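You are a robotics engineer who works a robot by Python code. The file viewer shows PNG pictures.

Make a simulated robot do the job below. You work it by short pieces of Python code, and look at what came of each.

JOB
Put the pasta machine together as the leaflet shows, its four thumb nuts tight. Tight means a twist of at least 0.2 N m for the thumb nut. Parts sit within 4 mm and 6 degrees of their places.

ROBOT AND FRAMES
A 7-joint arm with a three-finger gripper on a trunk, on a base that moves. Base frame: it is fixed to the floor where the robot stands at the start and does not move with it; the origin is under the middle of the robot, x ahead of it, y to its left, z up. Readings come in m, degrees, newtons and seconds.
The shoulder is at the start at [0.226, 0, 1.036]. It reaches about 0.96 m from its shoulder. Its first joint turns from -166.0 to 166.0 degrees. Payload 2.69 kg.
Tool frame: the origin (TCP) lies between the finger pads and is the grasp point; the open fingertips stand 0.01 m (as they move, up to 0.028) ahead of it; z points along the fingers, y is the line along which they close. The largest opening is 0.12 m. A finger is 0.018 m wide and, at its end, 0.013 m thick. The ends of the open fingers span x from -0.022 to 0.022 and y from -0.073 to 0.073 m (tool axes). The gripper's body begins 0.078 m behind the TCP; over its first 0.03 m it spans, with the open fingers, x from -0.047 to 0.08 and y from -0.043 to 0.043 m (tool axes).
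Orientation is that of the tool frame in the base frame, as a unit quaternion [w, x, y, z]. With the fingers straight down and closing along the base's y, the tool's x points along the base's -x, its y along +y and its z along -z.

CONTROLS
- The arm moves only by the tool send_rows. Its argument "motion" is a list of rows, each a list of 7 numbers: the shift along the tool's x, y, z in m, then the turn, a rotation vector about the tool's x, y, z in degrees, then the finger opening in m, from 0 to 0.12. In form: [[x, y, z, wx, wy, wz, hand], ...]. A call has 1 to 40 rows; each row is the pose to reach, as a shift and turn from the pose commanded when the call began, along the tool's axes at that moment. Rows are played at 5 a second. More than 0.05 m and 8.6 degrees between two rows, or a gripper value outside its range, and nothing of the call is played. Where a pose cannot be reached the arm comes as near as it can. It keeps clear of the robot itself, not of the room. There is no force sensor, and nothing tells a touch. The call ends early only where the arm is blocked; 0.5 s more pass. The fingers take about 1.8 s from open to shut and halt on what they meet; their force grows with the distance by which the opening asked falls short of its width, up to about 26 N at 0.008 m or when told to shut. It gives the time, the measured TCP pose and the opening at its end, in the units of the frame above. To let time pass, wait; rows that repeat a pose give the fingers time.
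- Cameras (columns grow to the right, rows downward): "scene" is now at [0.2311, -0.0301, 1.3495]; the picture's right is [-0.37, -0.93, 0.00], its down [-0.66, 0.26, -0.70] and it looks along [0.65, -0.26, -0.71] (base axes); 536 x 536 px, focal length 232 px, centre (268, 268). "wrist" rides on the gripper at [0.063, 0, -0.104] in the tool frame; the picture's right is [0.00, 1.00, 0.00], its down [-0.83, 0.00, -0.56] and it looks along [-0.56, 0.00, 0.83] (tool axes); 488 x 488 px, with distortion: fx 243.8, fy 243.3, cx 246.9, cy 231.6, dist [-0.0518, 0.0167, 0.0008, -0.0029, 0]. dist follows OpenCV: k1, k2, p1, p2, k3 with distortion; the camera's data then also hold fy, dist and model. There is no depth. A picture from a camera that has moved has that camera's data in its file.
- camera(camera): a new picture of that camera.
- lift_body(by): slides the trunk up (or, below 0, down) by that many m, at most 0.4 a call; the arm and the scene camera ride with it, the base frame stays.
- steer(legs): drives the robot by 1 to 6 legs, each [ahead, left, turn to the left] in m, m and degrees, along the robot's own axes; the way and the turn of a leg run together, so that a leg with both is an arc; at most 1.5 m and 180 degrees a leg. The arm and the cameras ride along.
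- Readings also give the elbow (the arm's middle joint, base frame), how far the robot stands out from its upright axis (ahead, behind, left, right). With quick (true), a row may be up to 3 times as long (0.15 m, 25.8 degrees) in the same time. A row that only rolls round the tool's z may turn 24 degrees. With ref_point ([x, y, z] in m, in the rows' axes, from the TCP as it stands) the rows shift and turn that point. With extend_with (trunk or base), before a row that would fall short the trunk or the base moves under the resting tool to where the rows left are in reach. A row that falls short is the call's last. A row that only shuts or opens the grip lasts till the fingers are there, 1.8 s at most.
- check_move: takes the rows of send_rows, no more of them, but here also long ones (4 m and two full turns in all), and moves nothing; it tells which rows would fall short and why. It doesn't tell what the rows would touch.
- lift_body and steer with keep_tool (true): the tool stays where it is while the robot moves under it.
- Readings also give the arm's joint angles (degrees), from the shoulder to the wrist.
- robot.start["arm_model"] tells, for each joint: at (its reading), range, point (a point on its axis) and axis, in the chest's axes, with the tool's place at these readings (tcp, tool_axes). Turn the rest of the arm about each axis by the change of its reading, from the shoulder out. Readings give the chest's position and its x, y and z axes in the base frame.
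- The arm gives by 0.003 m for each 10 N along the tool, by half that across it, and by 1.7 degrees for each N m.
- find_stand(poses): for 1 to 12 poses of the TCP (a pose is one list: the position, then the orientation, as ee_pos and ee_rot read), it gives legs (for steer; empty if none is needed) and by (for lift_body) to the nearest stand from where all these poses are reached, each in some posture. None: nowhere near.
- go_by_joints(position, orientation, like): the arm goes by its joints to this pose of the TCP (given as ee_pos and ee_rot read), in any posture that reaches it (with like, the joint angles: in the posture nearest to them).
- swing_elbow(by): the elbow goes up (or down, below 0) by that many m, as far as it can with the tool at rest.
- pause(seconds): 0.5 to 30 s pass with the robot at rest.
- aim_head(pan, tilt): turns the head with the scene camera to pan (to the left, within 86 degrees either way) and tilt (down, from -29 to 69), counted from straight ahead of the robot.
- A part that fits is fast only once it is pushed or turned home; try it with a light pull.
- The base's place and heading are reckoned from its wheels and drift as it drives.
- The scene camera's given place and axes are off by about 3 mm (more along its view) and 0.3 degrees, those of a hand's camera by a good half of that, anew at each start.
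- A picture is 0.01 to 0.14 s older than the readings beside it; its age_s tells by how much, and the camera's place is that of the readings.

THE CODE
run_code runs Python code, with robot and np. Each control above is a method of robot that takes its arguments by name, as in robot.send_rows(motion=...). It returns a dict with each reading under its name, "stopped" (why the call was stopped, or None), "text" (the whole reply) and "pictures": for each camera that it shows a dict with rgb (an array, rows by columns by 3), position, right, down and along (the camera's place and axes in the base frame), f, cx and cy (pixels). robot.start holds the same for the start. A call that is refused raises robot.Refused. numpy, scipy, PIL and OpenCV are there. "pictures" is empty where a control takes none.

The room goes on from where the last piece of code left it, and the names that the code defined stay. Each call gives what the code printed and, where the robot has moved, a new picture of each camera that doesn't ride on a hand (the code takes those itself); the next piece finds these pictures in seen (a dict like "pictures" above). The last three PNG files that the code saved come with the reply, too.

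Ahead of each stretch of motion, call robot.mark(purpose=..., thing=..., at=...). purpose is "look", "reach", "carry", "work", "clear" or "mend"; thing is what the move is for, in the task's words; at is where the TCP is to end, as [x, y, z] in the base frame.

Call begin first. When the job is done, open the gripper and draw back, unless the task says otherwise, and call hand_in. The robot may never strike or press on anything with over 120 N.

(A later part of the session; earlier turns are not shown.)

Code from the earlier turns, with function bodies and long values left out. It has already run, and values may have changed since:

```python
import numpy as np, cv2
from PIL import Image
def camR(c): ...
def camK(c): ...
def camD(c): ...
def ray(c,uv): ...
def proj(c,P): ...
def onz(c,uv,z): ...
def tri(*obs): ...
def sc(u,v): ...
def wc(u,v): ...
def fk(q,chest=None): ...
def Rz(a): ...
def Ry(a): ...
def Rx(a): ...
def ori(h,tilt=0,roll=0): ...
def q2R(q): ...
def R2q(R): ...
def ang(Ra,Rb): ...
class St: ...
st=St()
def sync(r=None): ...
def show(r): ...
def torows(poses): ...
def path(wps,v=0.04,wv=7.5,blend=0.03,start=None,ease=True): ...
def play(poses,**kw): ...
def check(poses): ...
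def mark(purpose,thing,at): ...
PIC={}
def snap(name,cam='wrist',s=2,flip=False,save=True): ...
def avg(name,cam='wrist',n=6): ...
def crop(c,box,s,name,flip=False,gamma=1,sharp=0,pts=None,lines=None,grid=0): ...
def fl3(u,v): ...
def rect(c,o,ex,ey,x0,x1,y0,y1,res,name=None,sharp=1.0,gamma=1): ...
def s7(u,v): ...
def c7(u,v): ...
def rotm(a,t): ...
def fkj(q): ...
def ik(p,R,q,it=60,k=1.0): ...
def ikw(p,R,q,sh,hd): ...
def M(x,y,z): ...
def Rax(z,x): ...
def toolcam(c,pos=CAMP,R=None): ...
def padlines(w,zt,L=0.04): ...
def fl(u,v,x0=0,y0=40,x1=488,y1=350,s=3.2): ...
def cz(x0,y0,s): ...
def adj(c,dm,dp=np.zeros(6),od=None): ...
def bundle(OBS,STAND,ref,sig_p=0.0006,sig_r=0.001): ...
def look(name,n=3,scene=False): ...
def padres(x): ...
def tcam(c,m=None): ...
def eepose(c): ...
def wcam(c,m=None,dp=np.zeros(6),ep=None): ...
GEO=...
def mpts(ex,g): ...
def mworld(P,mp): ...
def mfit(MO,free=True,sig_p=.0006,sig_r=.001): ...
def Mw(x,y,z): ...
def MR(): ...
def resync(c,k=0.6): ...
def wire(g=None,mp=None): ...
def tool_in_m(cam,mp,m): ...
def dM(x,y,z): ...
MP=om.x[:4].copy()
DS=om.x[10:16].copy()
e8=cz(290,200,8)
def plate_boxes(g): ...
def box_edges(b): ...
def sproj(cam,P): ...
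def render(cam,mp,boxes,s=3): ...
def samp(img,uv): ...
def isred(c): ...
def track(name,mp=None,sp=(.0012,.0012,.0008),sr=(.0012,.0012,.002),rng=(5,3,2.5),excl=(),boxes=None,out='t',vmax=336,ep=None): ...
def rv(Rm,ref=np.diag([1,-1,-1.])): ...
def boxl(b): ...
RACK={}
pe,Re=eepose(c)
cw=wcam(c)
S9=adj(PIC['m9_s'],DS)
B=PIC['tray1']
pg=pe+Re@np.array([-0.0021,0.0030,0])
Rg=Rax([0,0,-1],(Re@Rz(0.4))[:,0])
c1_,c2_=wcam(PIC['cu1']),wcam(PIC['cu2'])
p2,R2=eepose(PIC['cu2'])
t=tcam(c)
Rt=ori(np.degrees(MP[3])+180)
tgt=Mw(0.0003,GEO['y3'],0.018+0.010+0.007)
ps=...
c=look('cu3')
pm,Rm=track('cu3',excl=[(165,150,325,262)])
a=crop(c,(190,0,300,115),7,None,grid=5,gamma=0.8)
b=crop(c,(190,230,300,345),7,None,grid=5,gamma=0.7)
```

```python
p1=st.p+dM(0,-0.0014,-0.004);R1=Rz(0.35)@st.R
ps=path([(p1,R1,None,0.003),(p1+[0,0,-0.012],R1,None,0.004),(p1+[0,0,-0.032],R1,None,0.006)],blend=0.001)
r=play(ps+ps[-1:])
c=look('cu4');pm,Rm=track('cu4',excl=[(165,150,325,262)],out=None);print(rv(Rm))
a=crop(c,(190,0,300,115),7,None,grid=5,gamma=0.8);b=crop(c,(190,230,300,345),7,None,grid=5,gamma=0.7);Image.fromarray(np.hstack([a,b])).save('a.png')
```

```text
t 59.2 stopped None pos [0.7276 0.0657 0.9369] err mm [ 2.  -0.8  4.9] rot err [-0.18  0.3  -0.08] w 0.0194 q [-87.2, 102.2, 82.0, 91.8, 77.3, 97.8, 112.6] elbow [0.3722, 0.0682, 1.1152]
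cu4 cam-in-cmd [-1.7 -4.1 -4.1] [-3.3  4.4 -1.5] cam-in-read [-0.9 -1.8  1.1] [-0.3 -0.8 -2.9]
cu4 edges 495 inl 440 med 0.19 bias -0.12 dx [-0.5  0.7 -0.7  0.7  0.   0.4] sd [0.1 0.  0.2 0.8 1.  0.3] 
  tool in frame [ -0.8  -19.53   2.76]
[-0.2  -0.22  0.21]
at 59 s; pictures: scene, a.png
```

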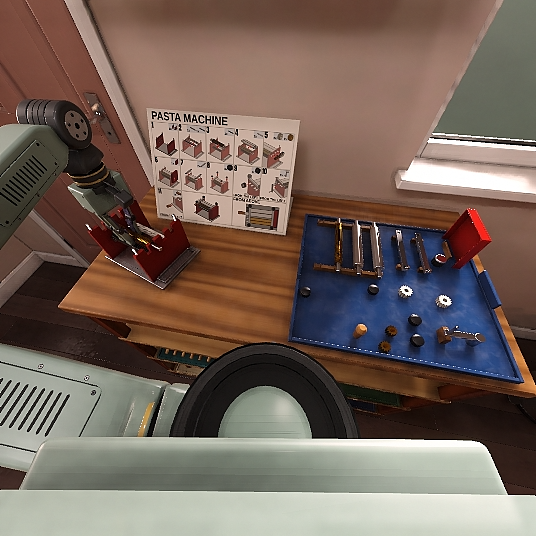

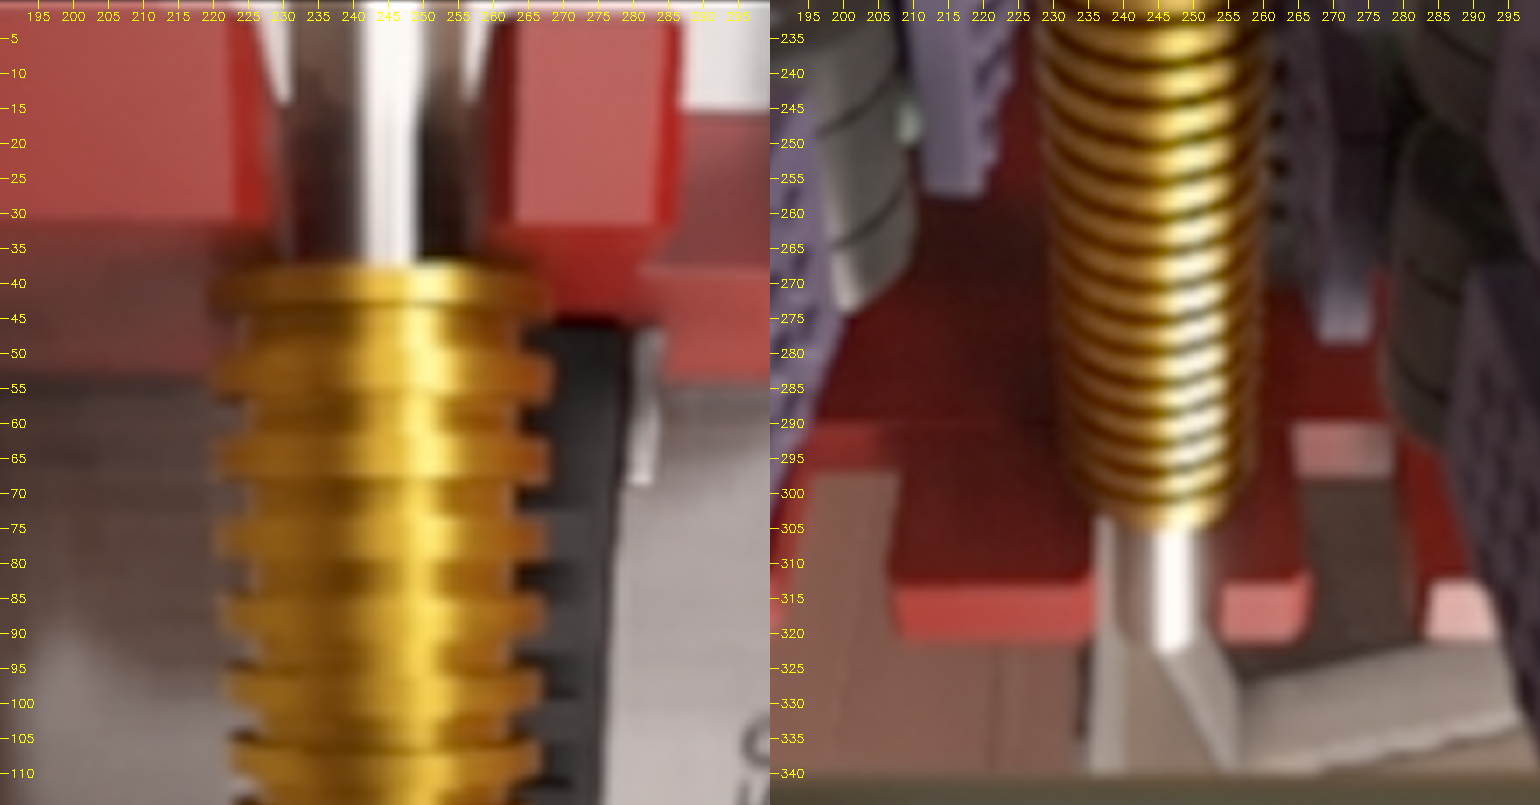

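```python
def goto_rack(n,thing,op,name,up=0.075,g0=0.032):
    pre=np.r_[RACK[n][0][:2],0.915]+RACKOFF;Rp=ori(-10.4)
    mark('reach',thing,np.r_[pre[:2],0.87])
    ps=path([(st.p+[0,0,up],None,g0,0.035),(pre+[0.0,0.06,0.08],Rp,op,0.048),(pre,Rp,op,0.03)],blend=0.045)
    r=play(ps+ps[-1:]);c=look(name);crop(c,(140,0,360,350),4,'a',grid=10,gamma=0.9);return c
p_,R_=eepose(PIC['cu2']);RACKOFF=np.r_[(p_+R_@np.array([0.0006,0.0003,0])-RACK['c1'][0])[:2],0];print(RACKOFF)
mark('clear','cutter',st.p+[0,0,0.08])
p0=st.p+[0,0,0.002]
r=play([(p0,st.R,0.0),(p0,st.R,0.032)])
st.p=st.p+[0.002,0,0.002]
c=goto_rack('c2','cutter',0.04,'cu5')
```

```text
[0.0033 0.002  0.    ]
t 59.9 stopped None pos [0.7275 0.0656 0.9368] err mm [ 1.9 -0.9  2.8] rot err [-0.18  0.3  -0.08] w 0.032 q [-87.3, 102.2, 82.0, 91.8, 77.3, 97.8, 112.6] elbow [0.3722, 0.0682, 1.1152]
t 63.7 stopped None pos [ 0.7665 -0.475   0.9122] err mm [-1.3  0.2 -2.8] rot err [0.37 0.31 0.07] w 0.0402 q [-29.5, 105.7, 85.8, 103.8, 73.5, 90.7, 115.7] elbow [0.6397, -0.1375, 1.1362]
cu5 cam-in-cmd [-0.1 -0.9  3.4] [-6.   8.3 -7. ] cam-in-read [-0.7 -0.2  1. ] [-0.5  1.8 -5.7]
at 64 s; pictures: scene, a.png
```

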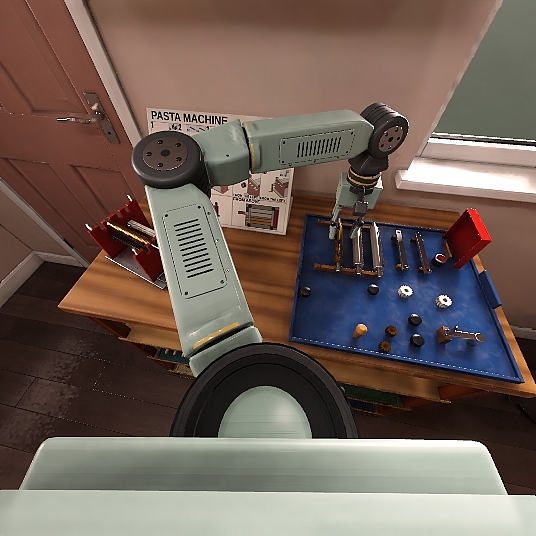

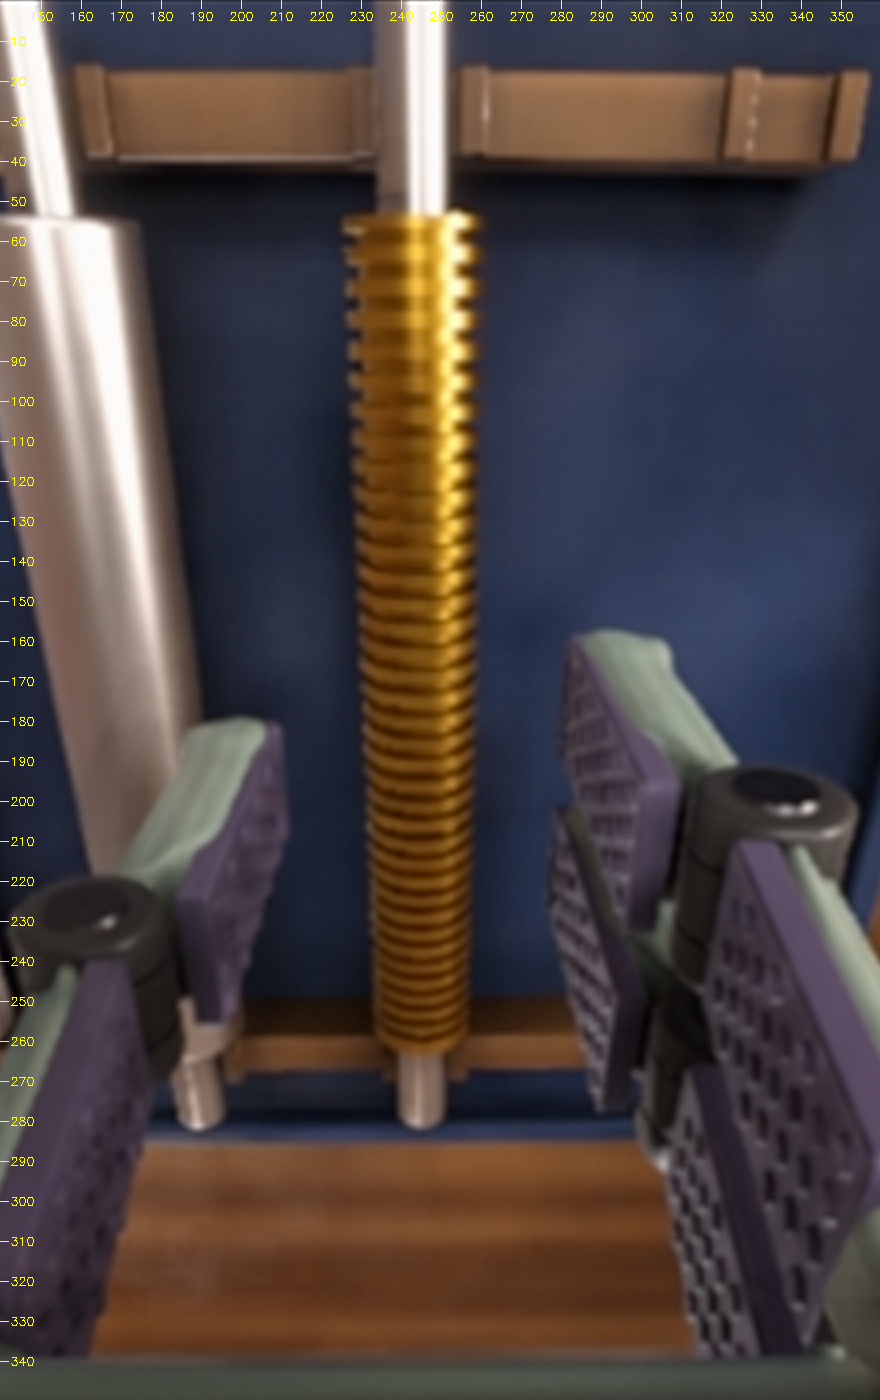

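```python
def rack_grasp(c,near,far,rad,zt,op,name):
    t=tcam(c);pe,Re=eepose(c);z=pe[2]-0.846
    A_=onz(t,near,z-rad);B_=onz(t,far,z-rad);mid=(A_+B_)/2;yaw=np.degrees(np.arctan2(A_[1]-B_[1],A_[0]-B_[0]));print('mid',mid*1000,'len',np.linalg.norm(A_-B_),'yaw',yaw)
    resync(c,0.5)
    pg=pe+Re@np.array([mid[0]-0.0005,mid[1]-0.0005,0]);pg[2]=0.846+zt;Rg=Rax([0,0,-1],(Re@Rz(yaw))[:,0])
    ps=path([(pg+[0,0,0.022],Rg,op+0.003),(pg,Rg,op,0.014)],v=0.025)
    r=play(ps+ps[-1:]+[(pg,Rg,0.0)])
    c=look(name);crop(c,(140,0,360,350),4,'a',grid=10,gamma=0.9);return c
c=rack_grasp(c,(243,53.3),(245,263),0.01,0.023,0.031,'cu6')
```

```text
mid [-1.6532  0.1423 55.756 ] len 0.14777045005928166 yaw -0.14814531548950868
t 65.6 stopped None pos [ 0.7688 -0.4734  0.8685] err mm [-0.1  1.8 -0.5] rot err [-0.12 -0.1  -0.03] w 0.0194 q [-29.7, 102.5, 89.5, 105.5, 77.8, 87.0, 114.9] elbow [0.6449, -0.1335, 1.1142]
cu6 cam-in-cmd [ 0.8 -0.3  0.4] [ 1.5 -2.  -2.9] cam-in-read [ 0.1 -2.3 -0.2] [-0.3  0.2 -3.3]
at 66 s; pictures: scene, a.png
```

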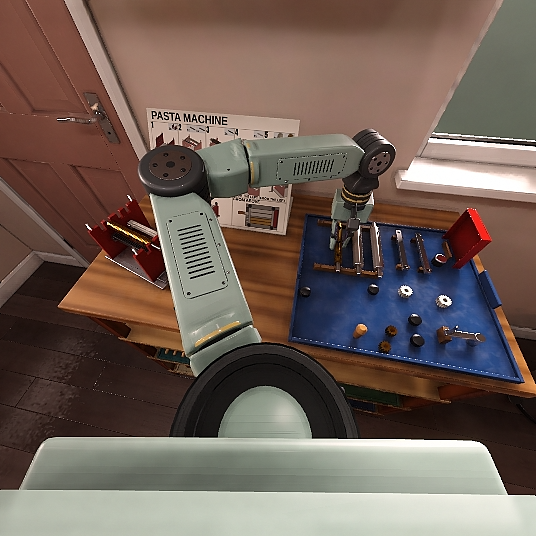

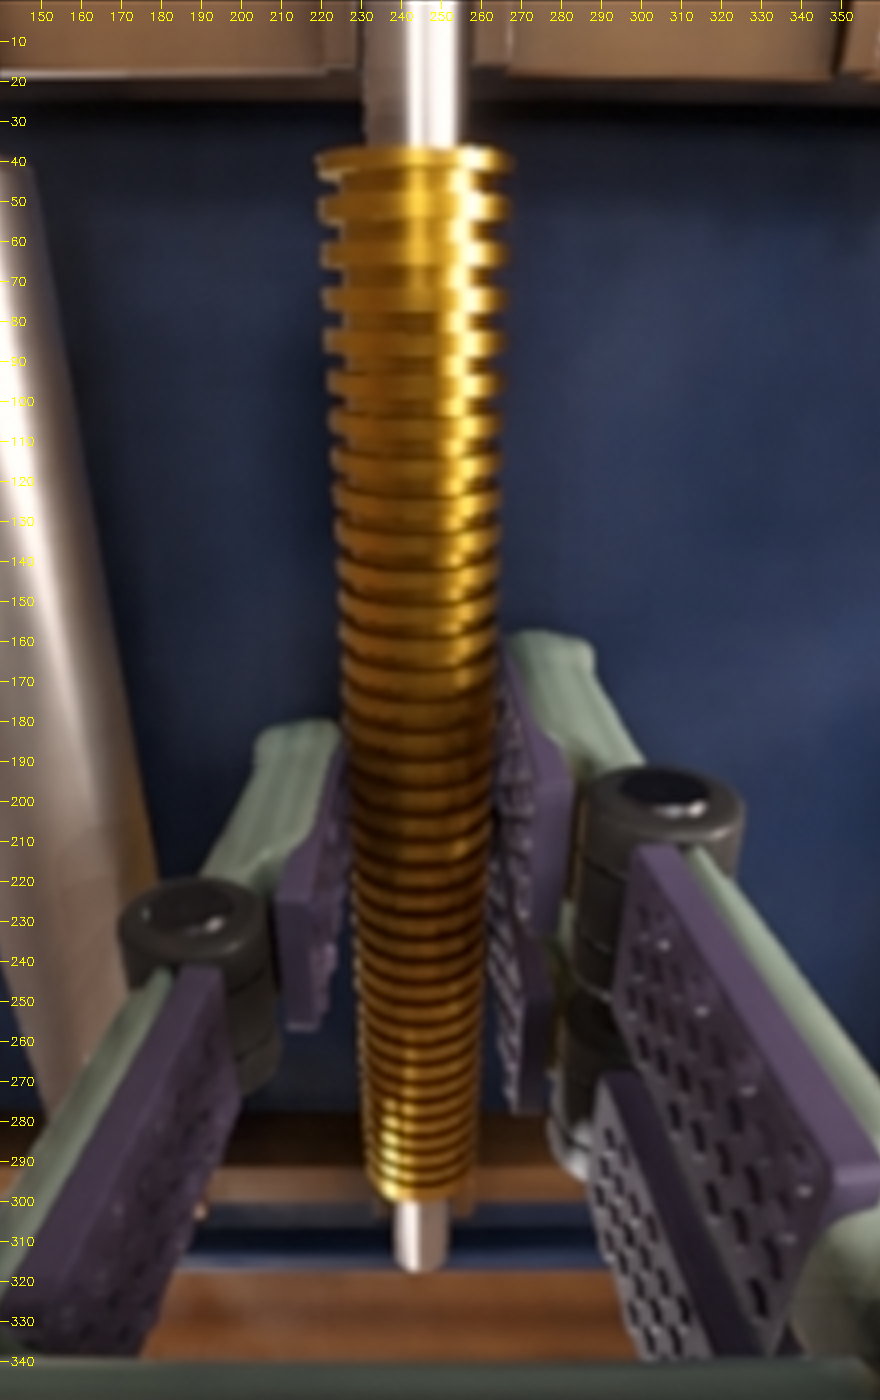

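```python
def carry_slot(y,zt,rad,name,thing):
    Rt=ori(np.degrees(MP[3])+180)
    tgt=Mw(0.0003,y,zt+rad+0.006)
    mark('carry',thing,Mw(0,y,zt))
    ps=path([(st.p+[0,0,0.115],None,None,0.03),(tgt+[0,-0.05,0.055],Rt,None,0.048),(tgt+[0,0,0.03],Rt,None,0.025),(tgt,Rt,None,0.012)],blend=0.05)
    r=play(ps+ps[-1:]*2)
    c=look(name);pm,Rm=track(name,excl=[(165,150,325,262)]);print(rv(Rm))
    a=crop(c,(190,0,300,115),7,None,grid=5,gamma=0.8);b=crop(c,(190,230,300,345),7,None,grid=5,gamma=0.7);Image.fromarray(np.hstack([a,b])).save('a.png')
    return c,pm,Rm
def inhand(c,near,far,rad,zt):
    t=tcam(c);A_=onz(t,near,zt-rad);B_=onz(t,far,zt-rad);A_[2]=B_[2]=zt
    print('len',np.linalg.norm(A_-B_),'ends in frame',np.round((np.array([A_,B_])@c['Rm'].T+c['pm'])*1000,1).tolist())
c,pm,Rm=carry_slot(GEO['y4'],0.0228,0.01,'cu7','cutter')
inhand(c,(244.2,36.5),(245,300),0.01,0.0228)
```

```text
t 70.1 stopped None pos [0.7093 0.0773 0.9715] err mm [ 0.6  1.5 -0.3] rot err [-0.12  0.2   0.17] w 0.0194 q [-89.7, 104.3, 78.8, 91.2, 75.1, 100.8, 114.7] elbow [0.3578, 0.0695, 1.1322]
cu7 cam-in-cmd [-1.7 -2.5  1.2] [-1.9  3.4 -3.3] cam-in-read [ 0.3 -2.3  1.1] [ 0.1 -0.  -0.3]
cu7 edges 519 inl 449 med 0.2 bias -0.07 dx [-0.8  0.1 -0.   0.8 -0.6  0.3] sd [0.1 0.1 0.2 0.8 1.  0.4] 
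  tool in frame [ -0.92 -40.82  38.03]
[-0.1  -0.12  0.03]
len 0.1478979985320013 ends in frame [[74.3, -41.7, 15.4], [-73.6, -41.4, 15.1]]
at 70 s; pictures: scene, t.png, a.png
```

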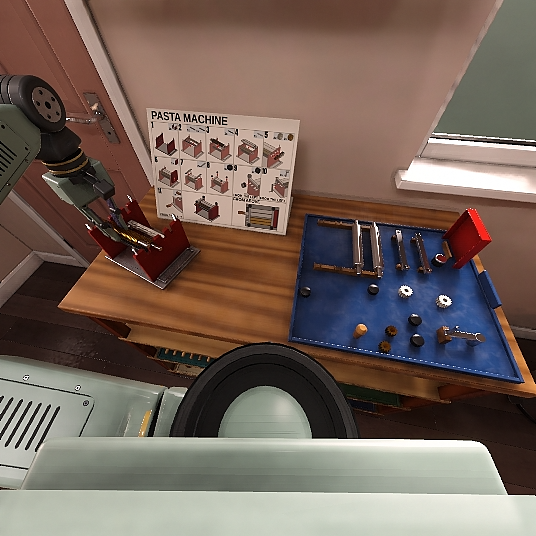

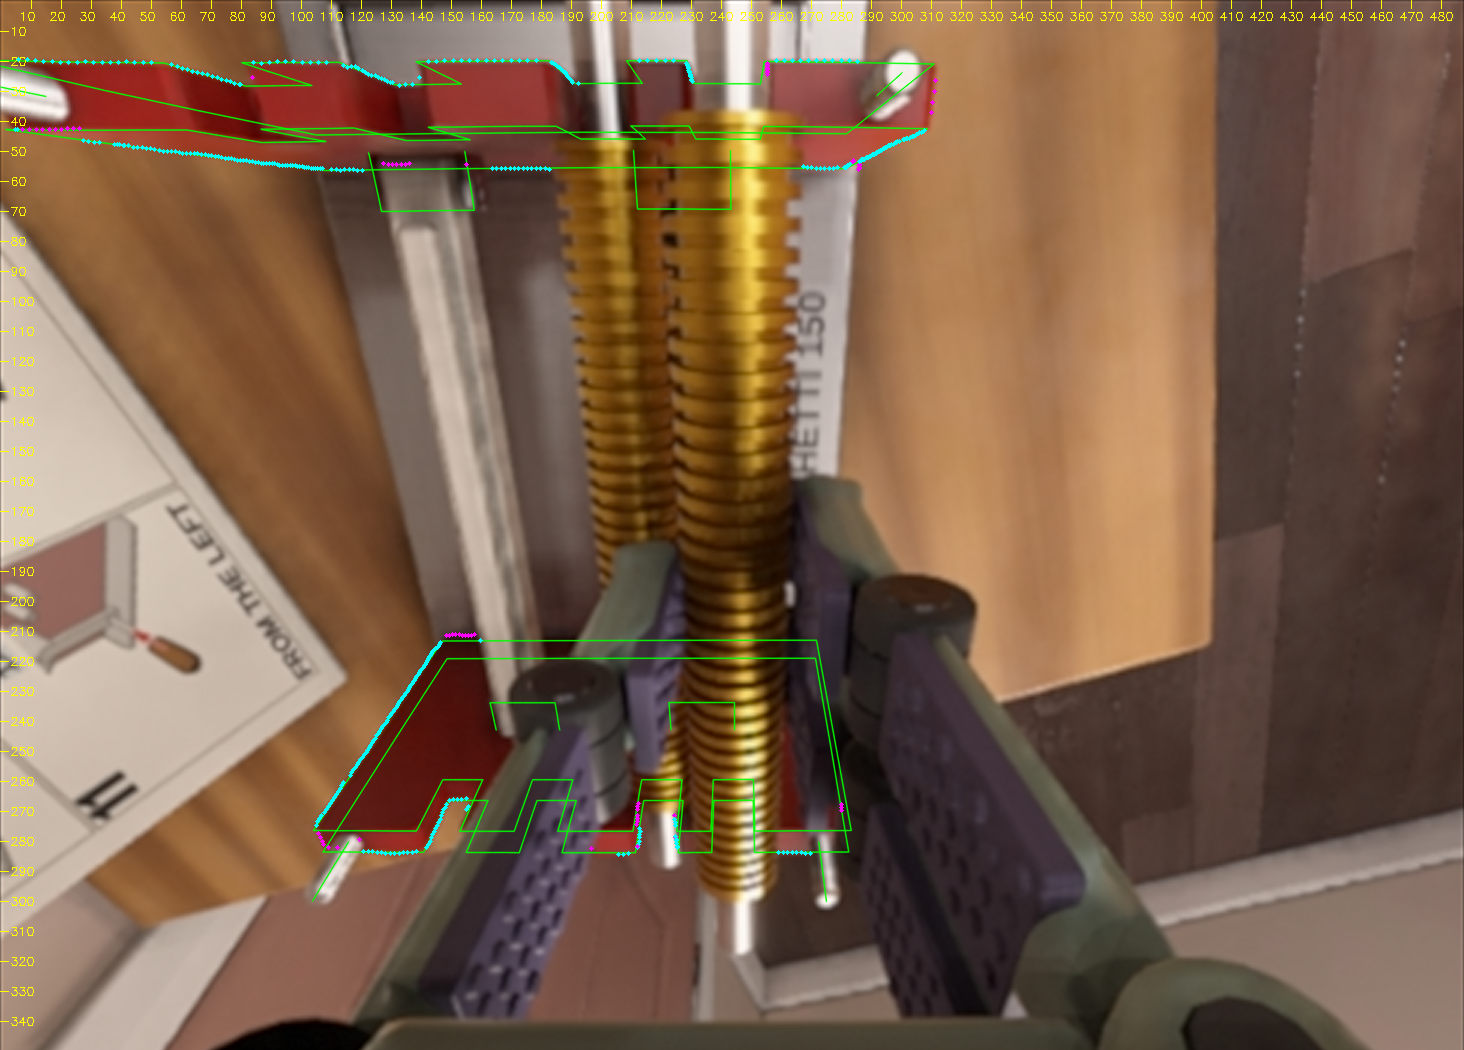

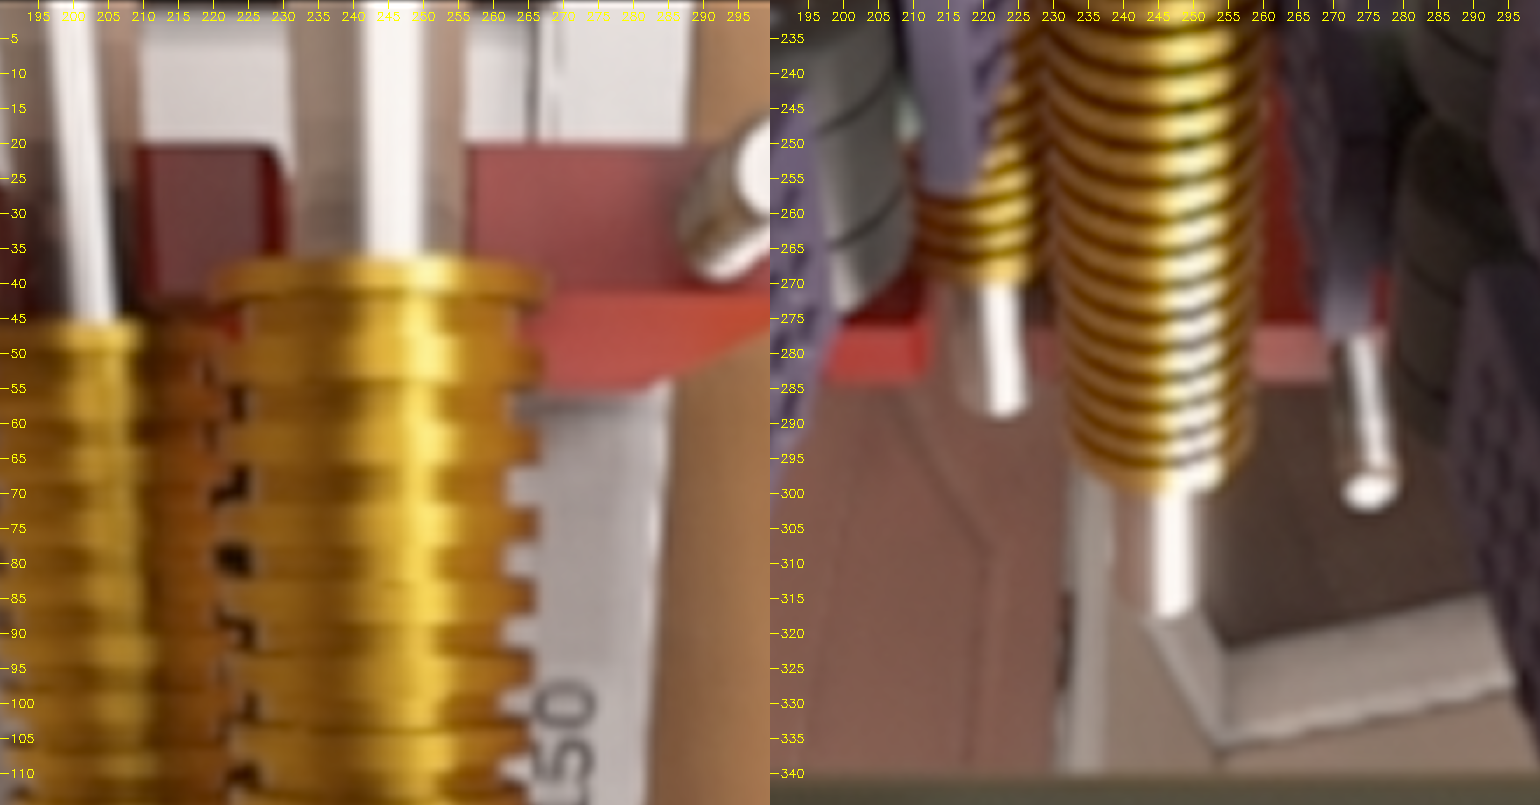

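```python
p1=st.p+dM(-0.0006,0.0009,-0.004)
ps=path([(p1,None,None,0.003),(p1+[0,0,-0.0112],None,None,0.0035)],blend=0.001)
r=play(ps+ps[-1:])
c=look('cu8');pm,Rm=track('cu8',excl=[(165,150,325,262)],out=None);print(rv(Rm));inhand(c,(244,36.5),(245,300),0.01,0.0228)
a=crop(c,(190,0,300,115),7,None,grid=5,gamma=0.8);b=crop(c,(190,230,300,345),7,None,grid=5,gamma=0.7);Image.fromarray(np.hstack([a,b])).save('a.png')
```

```text
t 71.6 stopped None pos [0.7106 0.0756 0.9571] err mm [ 0.8 -0.2  0.5] rot err [-0.1  -0.06  0.02] w 0.0194 q [-90.0, 103.2, 79.6, 92.5, 76.2, 99.5, 114.2] elbow [0.3533, 0.0714, 1.126]
cu8 cam-in-cmd [ 0.1 -0.8  1.1] [ 2.1  0.1 -4.5] cam-in-read [ 0.3 -0.2  1.7] [ 0.4 -0.9 -4.2]
cu8 edges 523 inl 465 med 0.19 bias -0.1 dx [-0.6  0.3  0.5  1.3 -0.7  1.1] sd [0.1 0.1 0.2 0.8 1.  0.4] 
  tool in frame [ -0.29 -39.96  23.92]
[0.11 0.07 0.03]
len 0.14789748269963288 ends in frame [[74.8, -40.7, 1.0], [-73.1, -40.5, 1.2]]
at 72 s; pictures: scene, a.png
```

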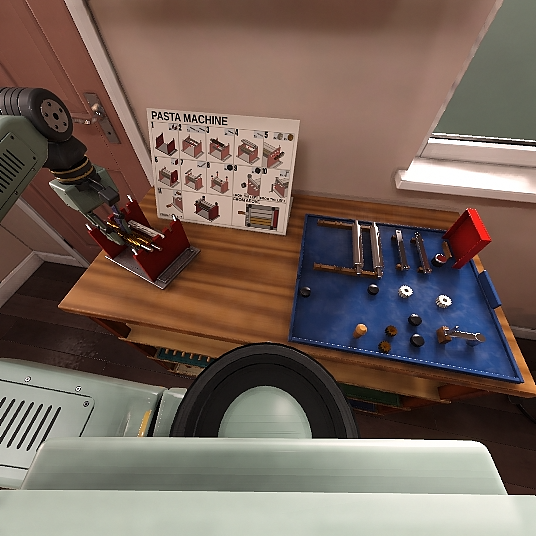

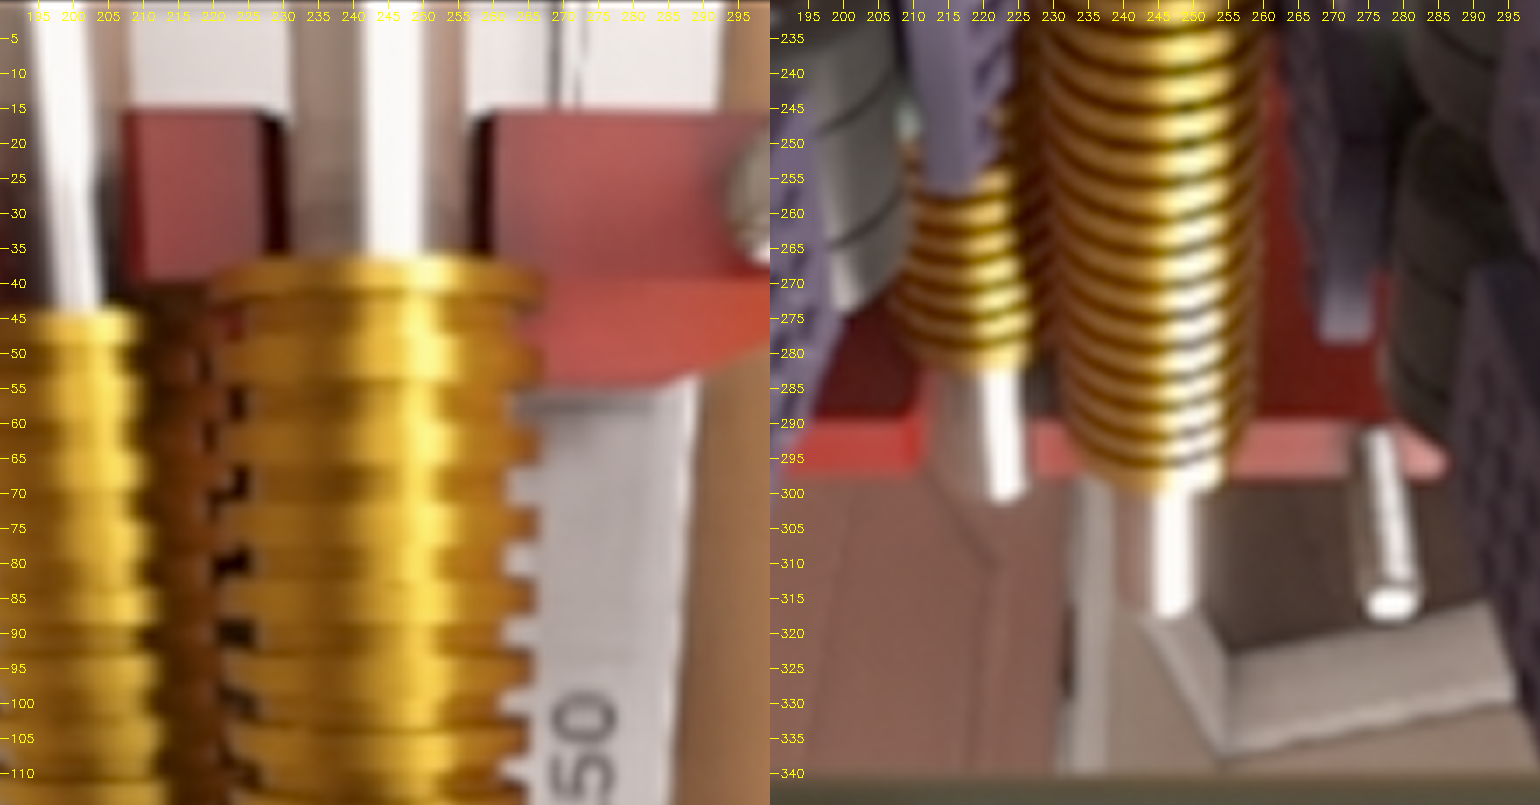

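```python
mark('clear','cutter',st.p)
p0=st.p+[0,0,-0.0012]
r=play([(p0,st.R,0.0),(p0,st.R,0.025),(p0,st.R,0.025)])
c=look('cu9');pm,Rm=track('cu9',excl=[(165,150,325,262)],out=None)
def cyl(y,z,r,x0,x1):
    L=[]
    for x in(x0,x1): a=np.linspace(0,2*np.pi,25);L.append(mworld(np.c_[np.full(25,x),y+r*np.cos(a),z+r*np.sin(a)],MP))
    return L
L=[l for y in('y3','y4') for l in cyl(GEO[y],-.016,.01,-.074,.074)+cyl(GEO[y],-.016,.005,-.101,.101)]
crop(c['cam'],(140,0,360,350),4,'a',grid=10,gamma=0.9,lines=L)
```

```text
t 72.7 stopped None pos [0.7103 0.0757 0.9569] err mm [ 0.5 -0.1  1.5] rot err [-0.08 -0.31  0.02] w 0.0248 q [-90.2, 103.1, 79.5, 92.7, 76.2, 99.3, 114.2] elbow [0.3522, 0.07, 1.122]
cu9 cam-in-cmd [-0.3 -1.2 -1.6] [ 4.9 -1.6 -5.7] cam-in-read [-0.3 -1.3 -0.2] [-0.5 -0.2 -5.4]
cu9 edges 568 inl 480 med 0.24 bias -0.09 dx [-1.2  0.3 -0.3  0.9 -0.7  0.7] sd [0.1 0.1 0.2 0.8 1.  0.3] 
  tool in frame [ -0.23 -40.26  23.84]
at 73 s; pictures: scene, a.png
```

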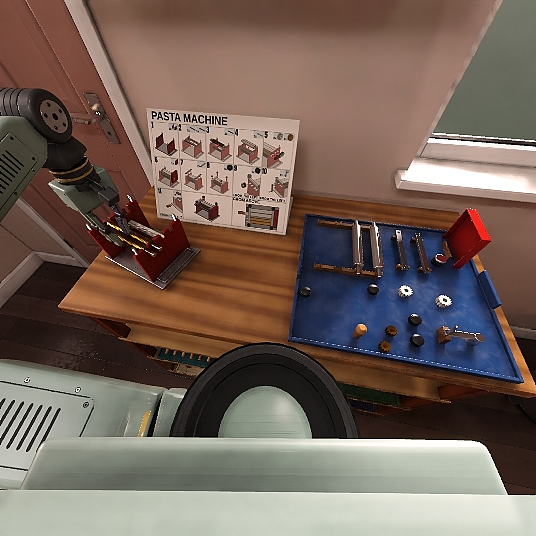

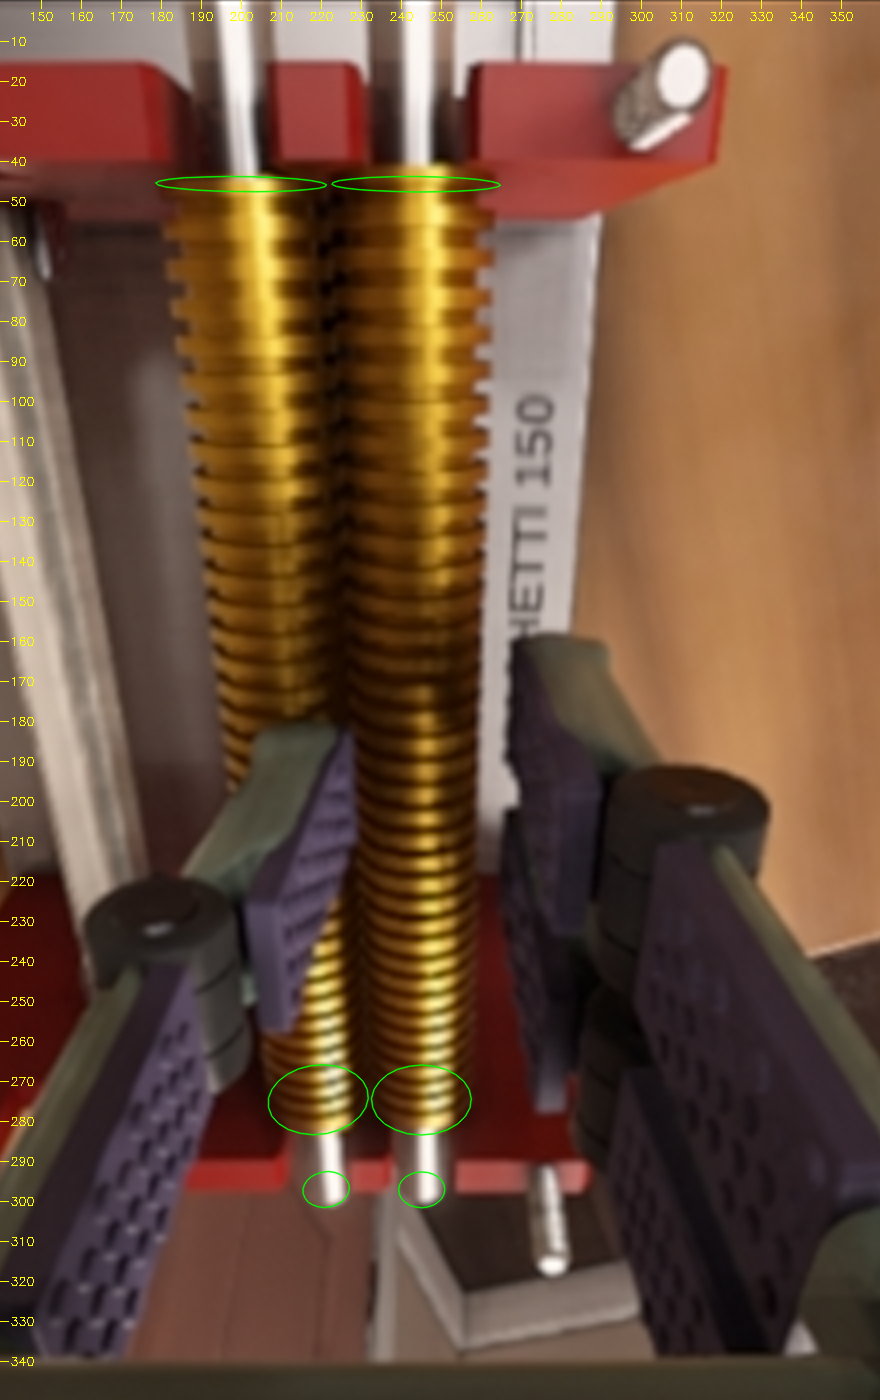

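```python
c=goto_rack('r1','roller',0.044,'ro1',up=0.06,g0=0.028)
```

```text
t 76.7 stopped None pos [ 0.7585 -0.5258  0.9149] err mm [-0.5  0.1 -0.1] rot err [ 0.01  0.11 -0.15] w 0.0439 q [-22.2, 106.9, 86.8, 100.3, 72.8, 90.0, 112.2] elbow [0.6506, -0.1821, 1.143]
ro1 cam-in-cmd [ 0.3 -1.3  0.3] [-0.1 -0.  -0.3] cam-in-read [ 0.  -1.4  0.3] [-0.2 -2.  -3. ]
at 77 s; pictures: scene, a.png
```

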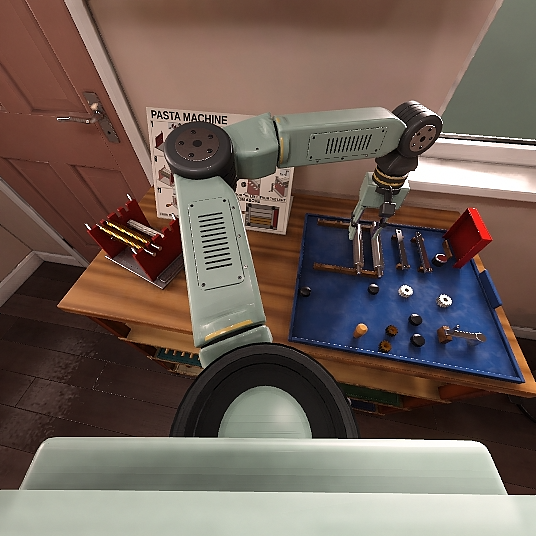

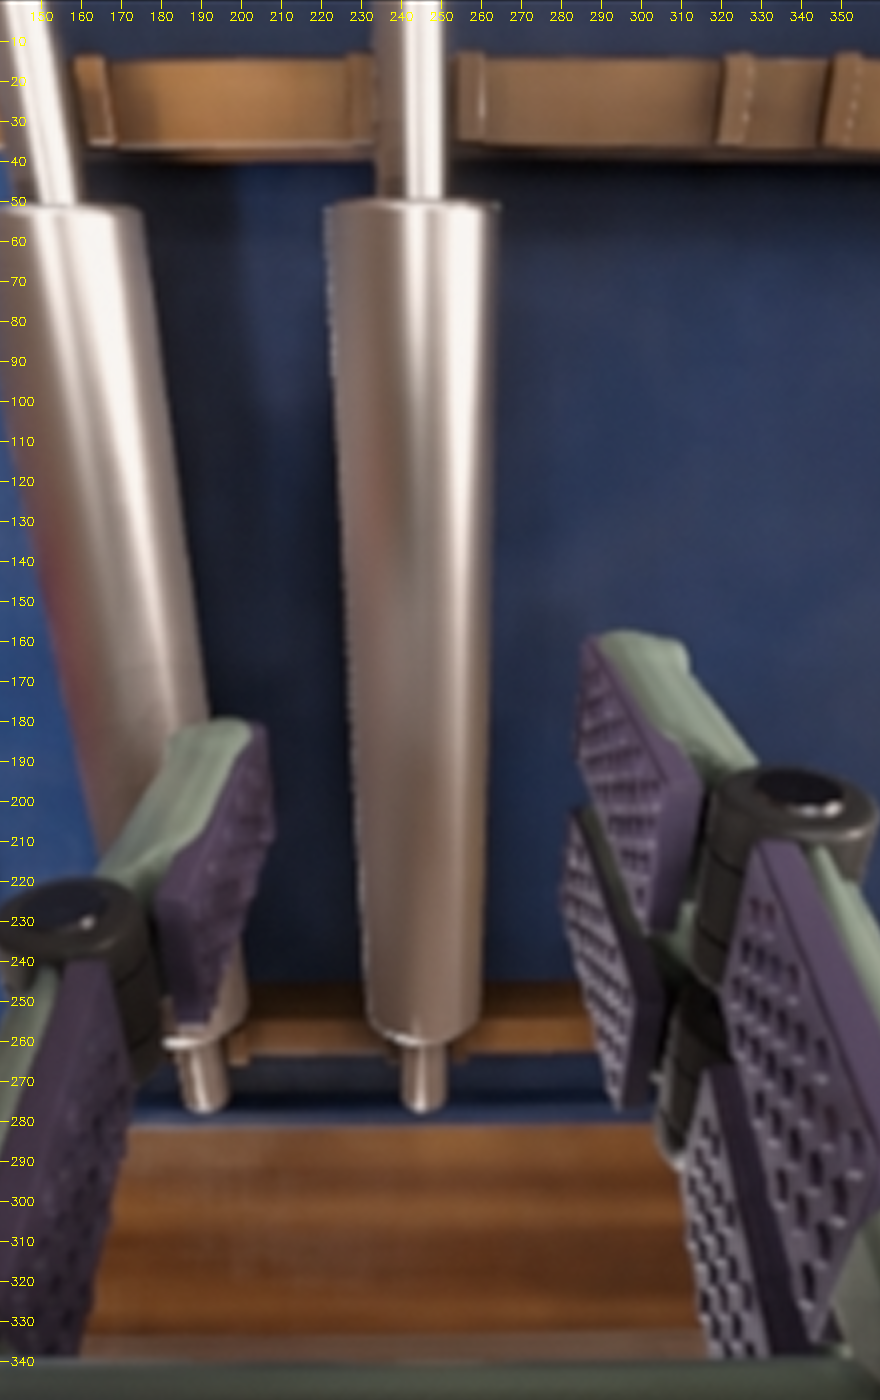

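```python
c=rack_grasp(c,(242.7,49.7),(245.6,260.5),0.0125,0.019,0.037,'ro2')
```

```text
mid [ 0.3209  0.3283 56.3519] len 0.14711039235171638 yaw -0.4076945723689315
t 78.8 stopped None pos [ 0.7583 -0.5259  0.8662] err mm [-0.3  0.1  1.2] rot err [0.24 0.09 0.13] w 0.0245 q [-22.0, 103.6, 91.6, 102.4, 76.9, 85.7, 110.6] elbow [0.6587, -0.1798, 1.1192]
ro2 cam-in-cmd [-0.1 -1.  -0.6] [-1.9  1.2 -7.5] cam-in-read [-0.3 -0.6  0.7] [ 1.9 -1.1 -5.2]
at 79 s; pictures: scene, a.png
```

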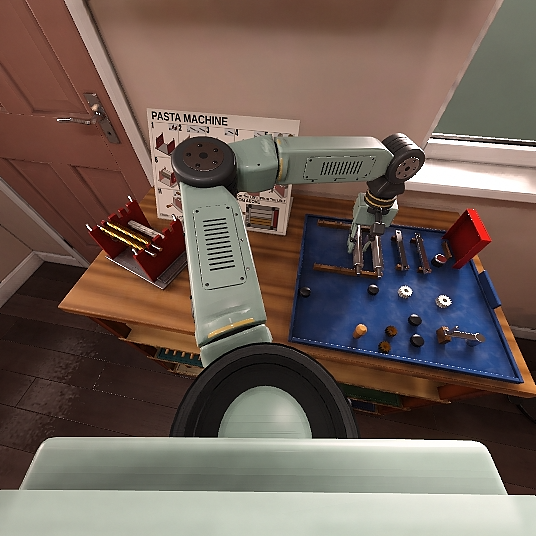

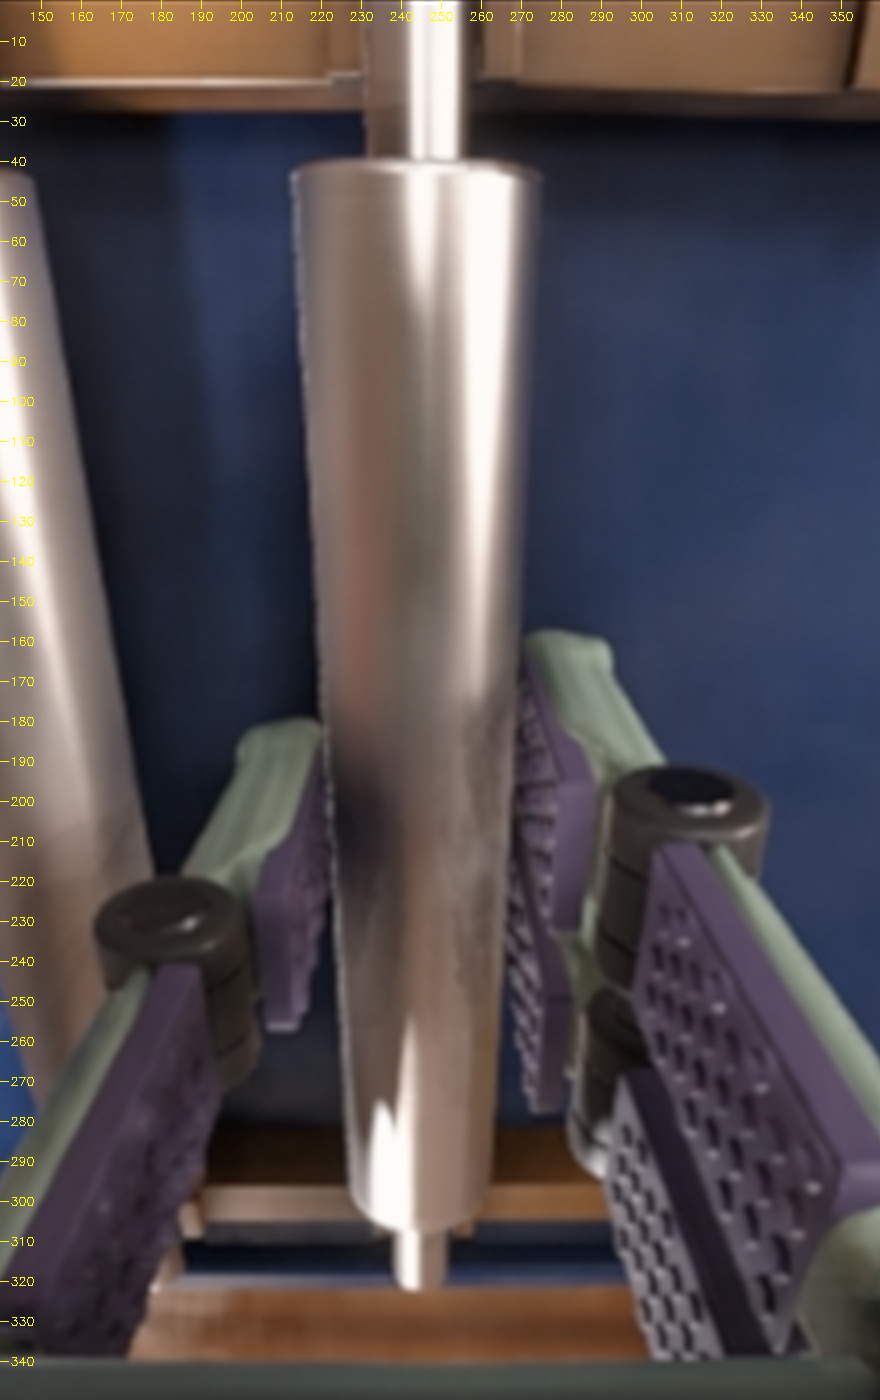

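```python
c,pm,Rm=carry_slot(GEO['y1'],0.0198,0.0125,'ro3','roller')
inhand(c,(244.2,39.3),(244.6,307.5),0.012,0.0198)
```

```text
t 83.3 stopped None pos [0.7778 0.04   0.9711] err mm [ 0.4  2.1 -0.2] rot err [-0.12  0.2   0.17] w 0.0245 q [-78.6, 106.7, 82.8, 84.1, 73.9, 98.7, 111.1] elbow [0.4226, 0.0524, 1.1421]
ro3 cam-in-cmd [-0.8 -2.4  1.2] [-3.3  2.9 -8.7] cam-in-read [ 1.6 -2.6  1.2] [-1.2 -0.5 -5.7]
ro3 edges 366 inl 332 med 0.19 bias -0.03 dx [-0.  -0.9 -0.1  0.1  0.  -1. ] sd [0.1 0.1 0.3 1.  1.1 0.5] 
  tool in frame [-0.08 38.38 37.53]
[-0.15 -0.17  0.11]
len 0.1485191285112447 ends in frame [[73.8, 37.6, 17.9], [-74.7, 37.9, 17.5]]
at 83 s; pictures: scene, t.png, a.png
```

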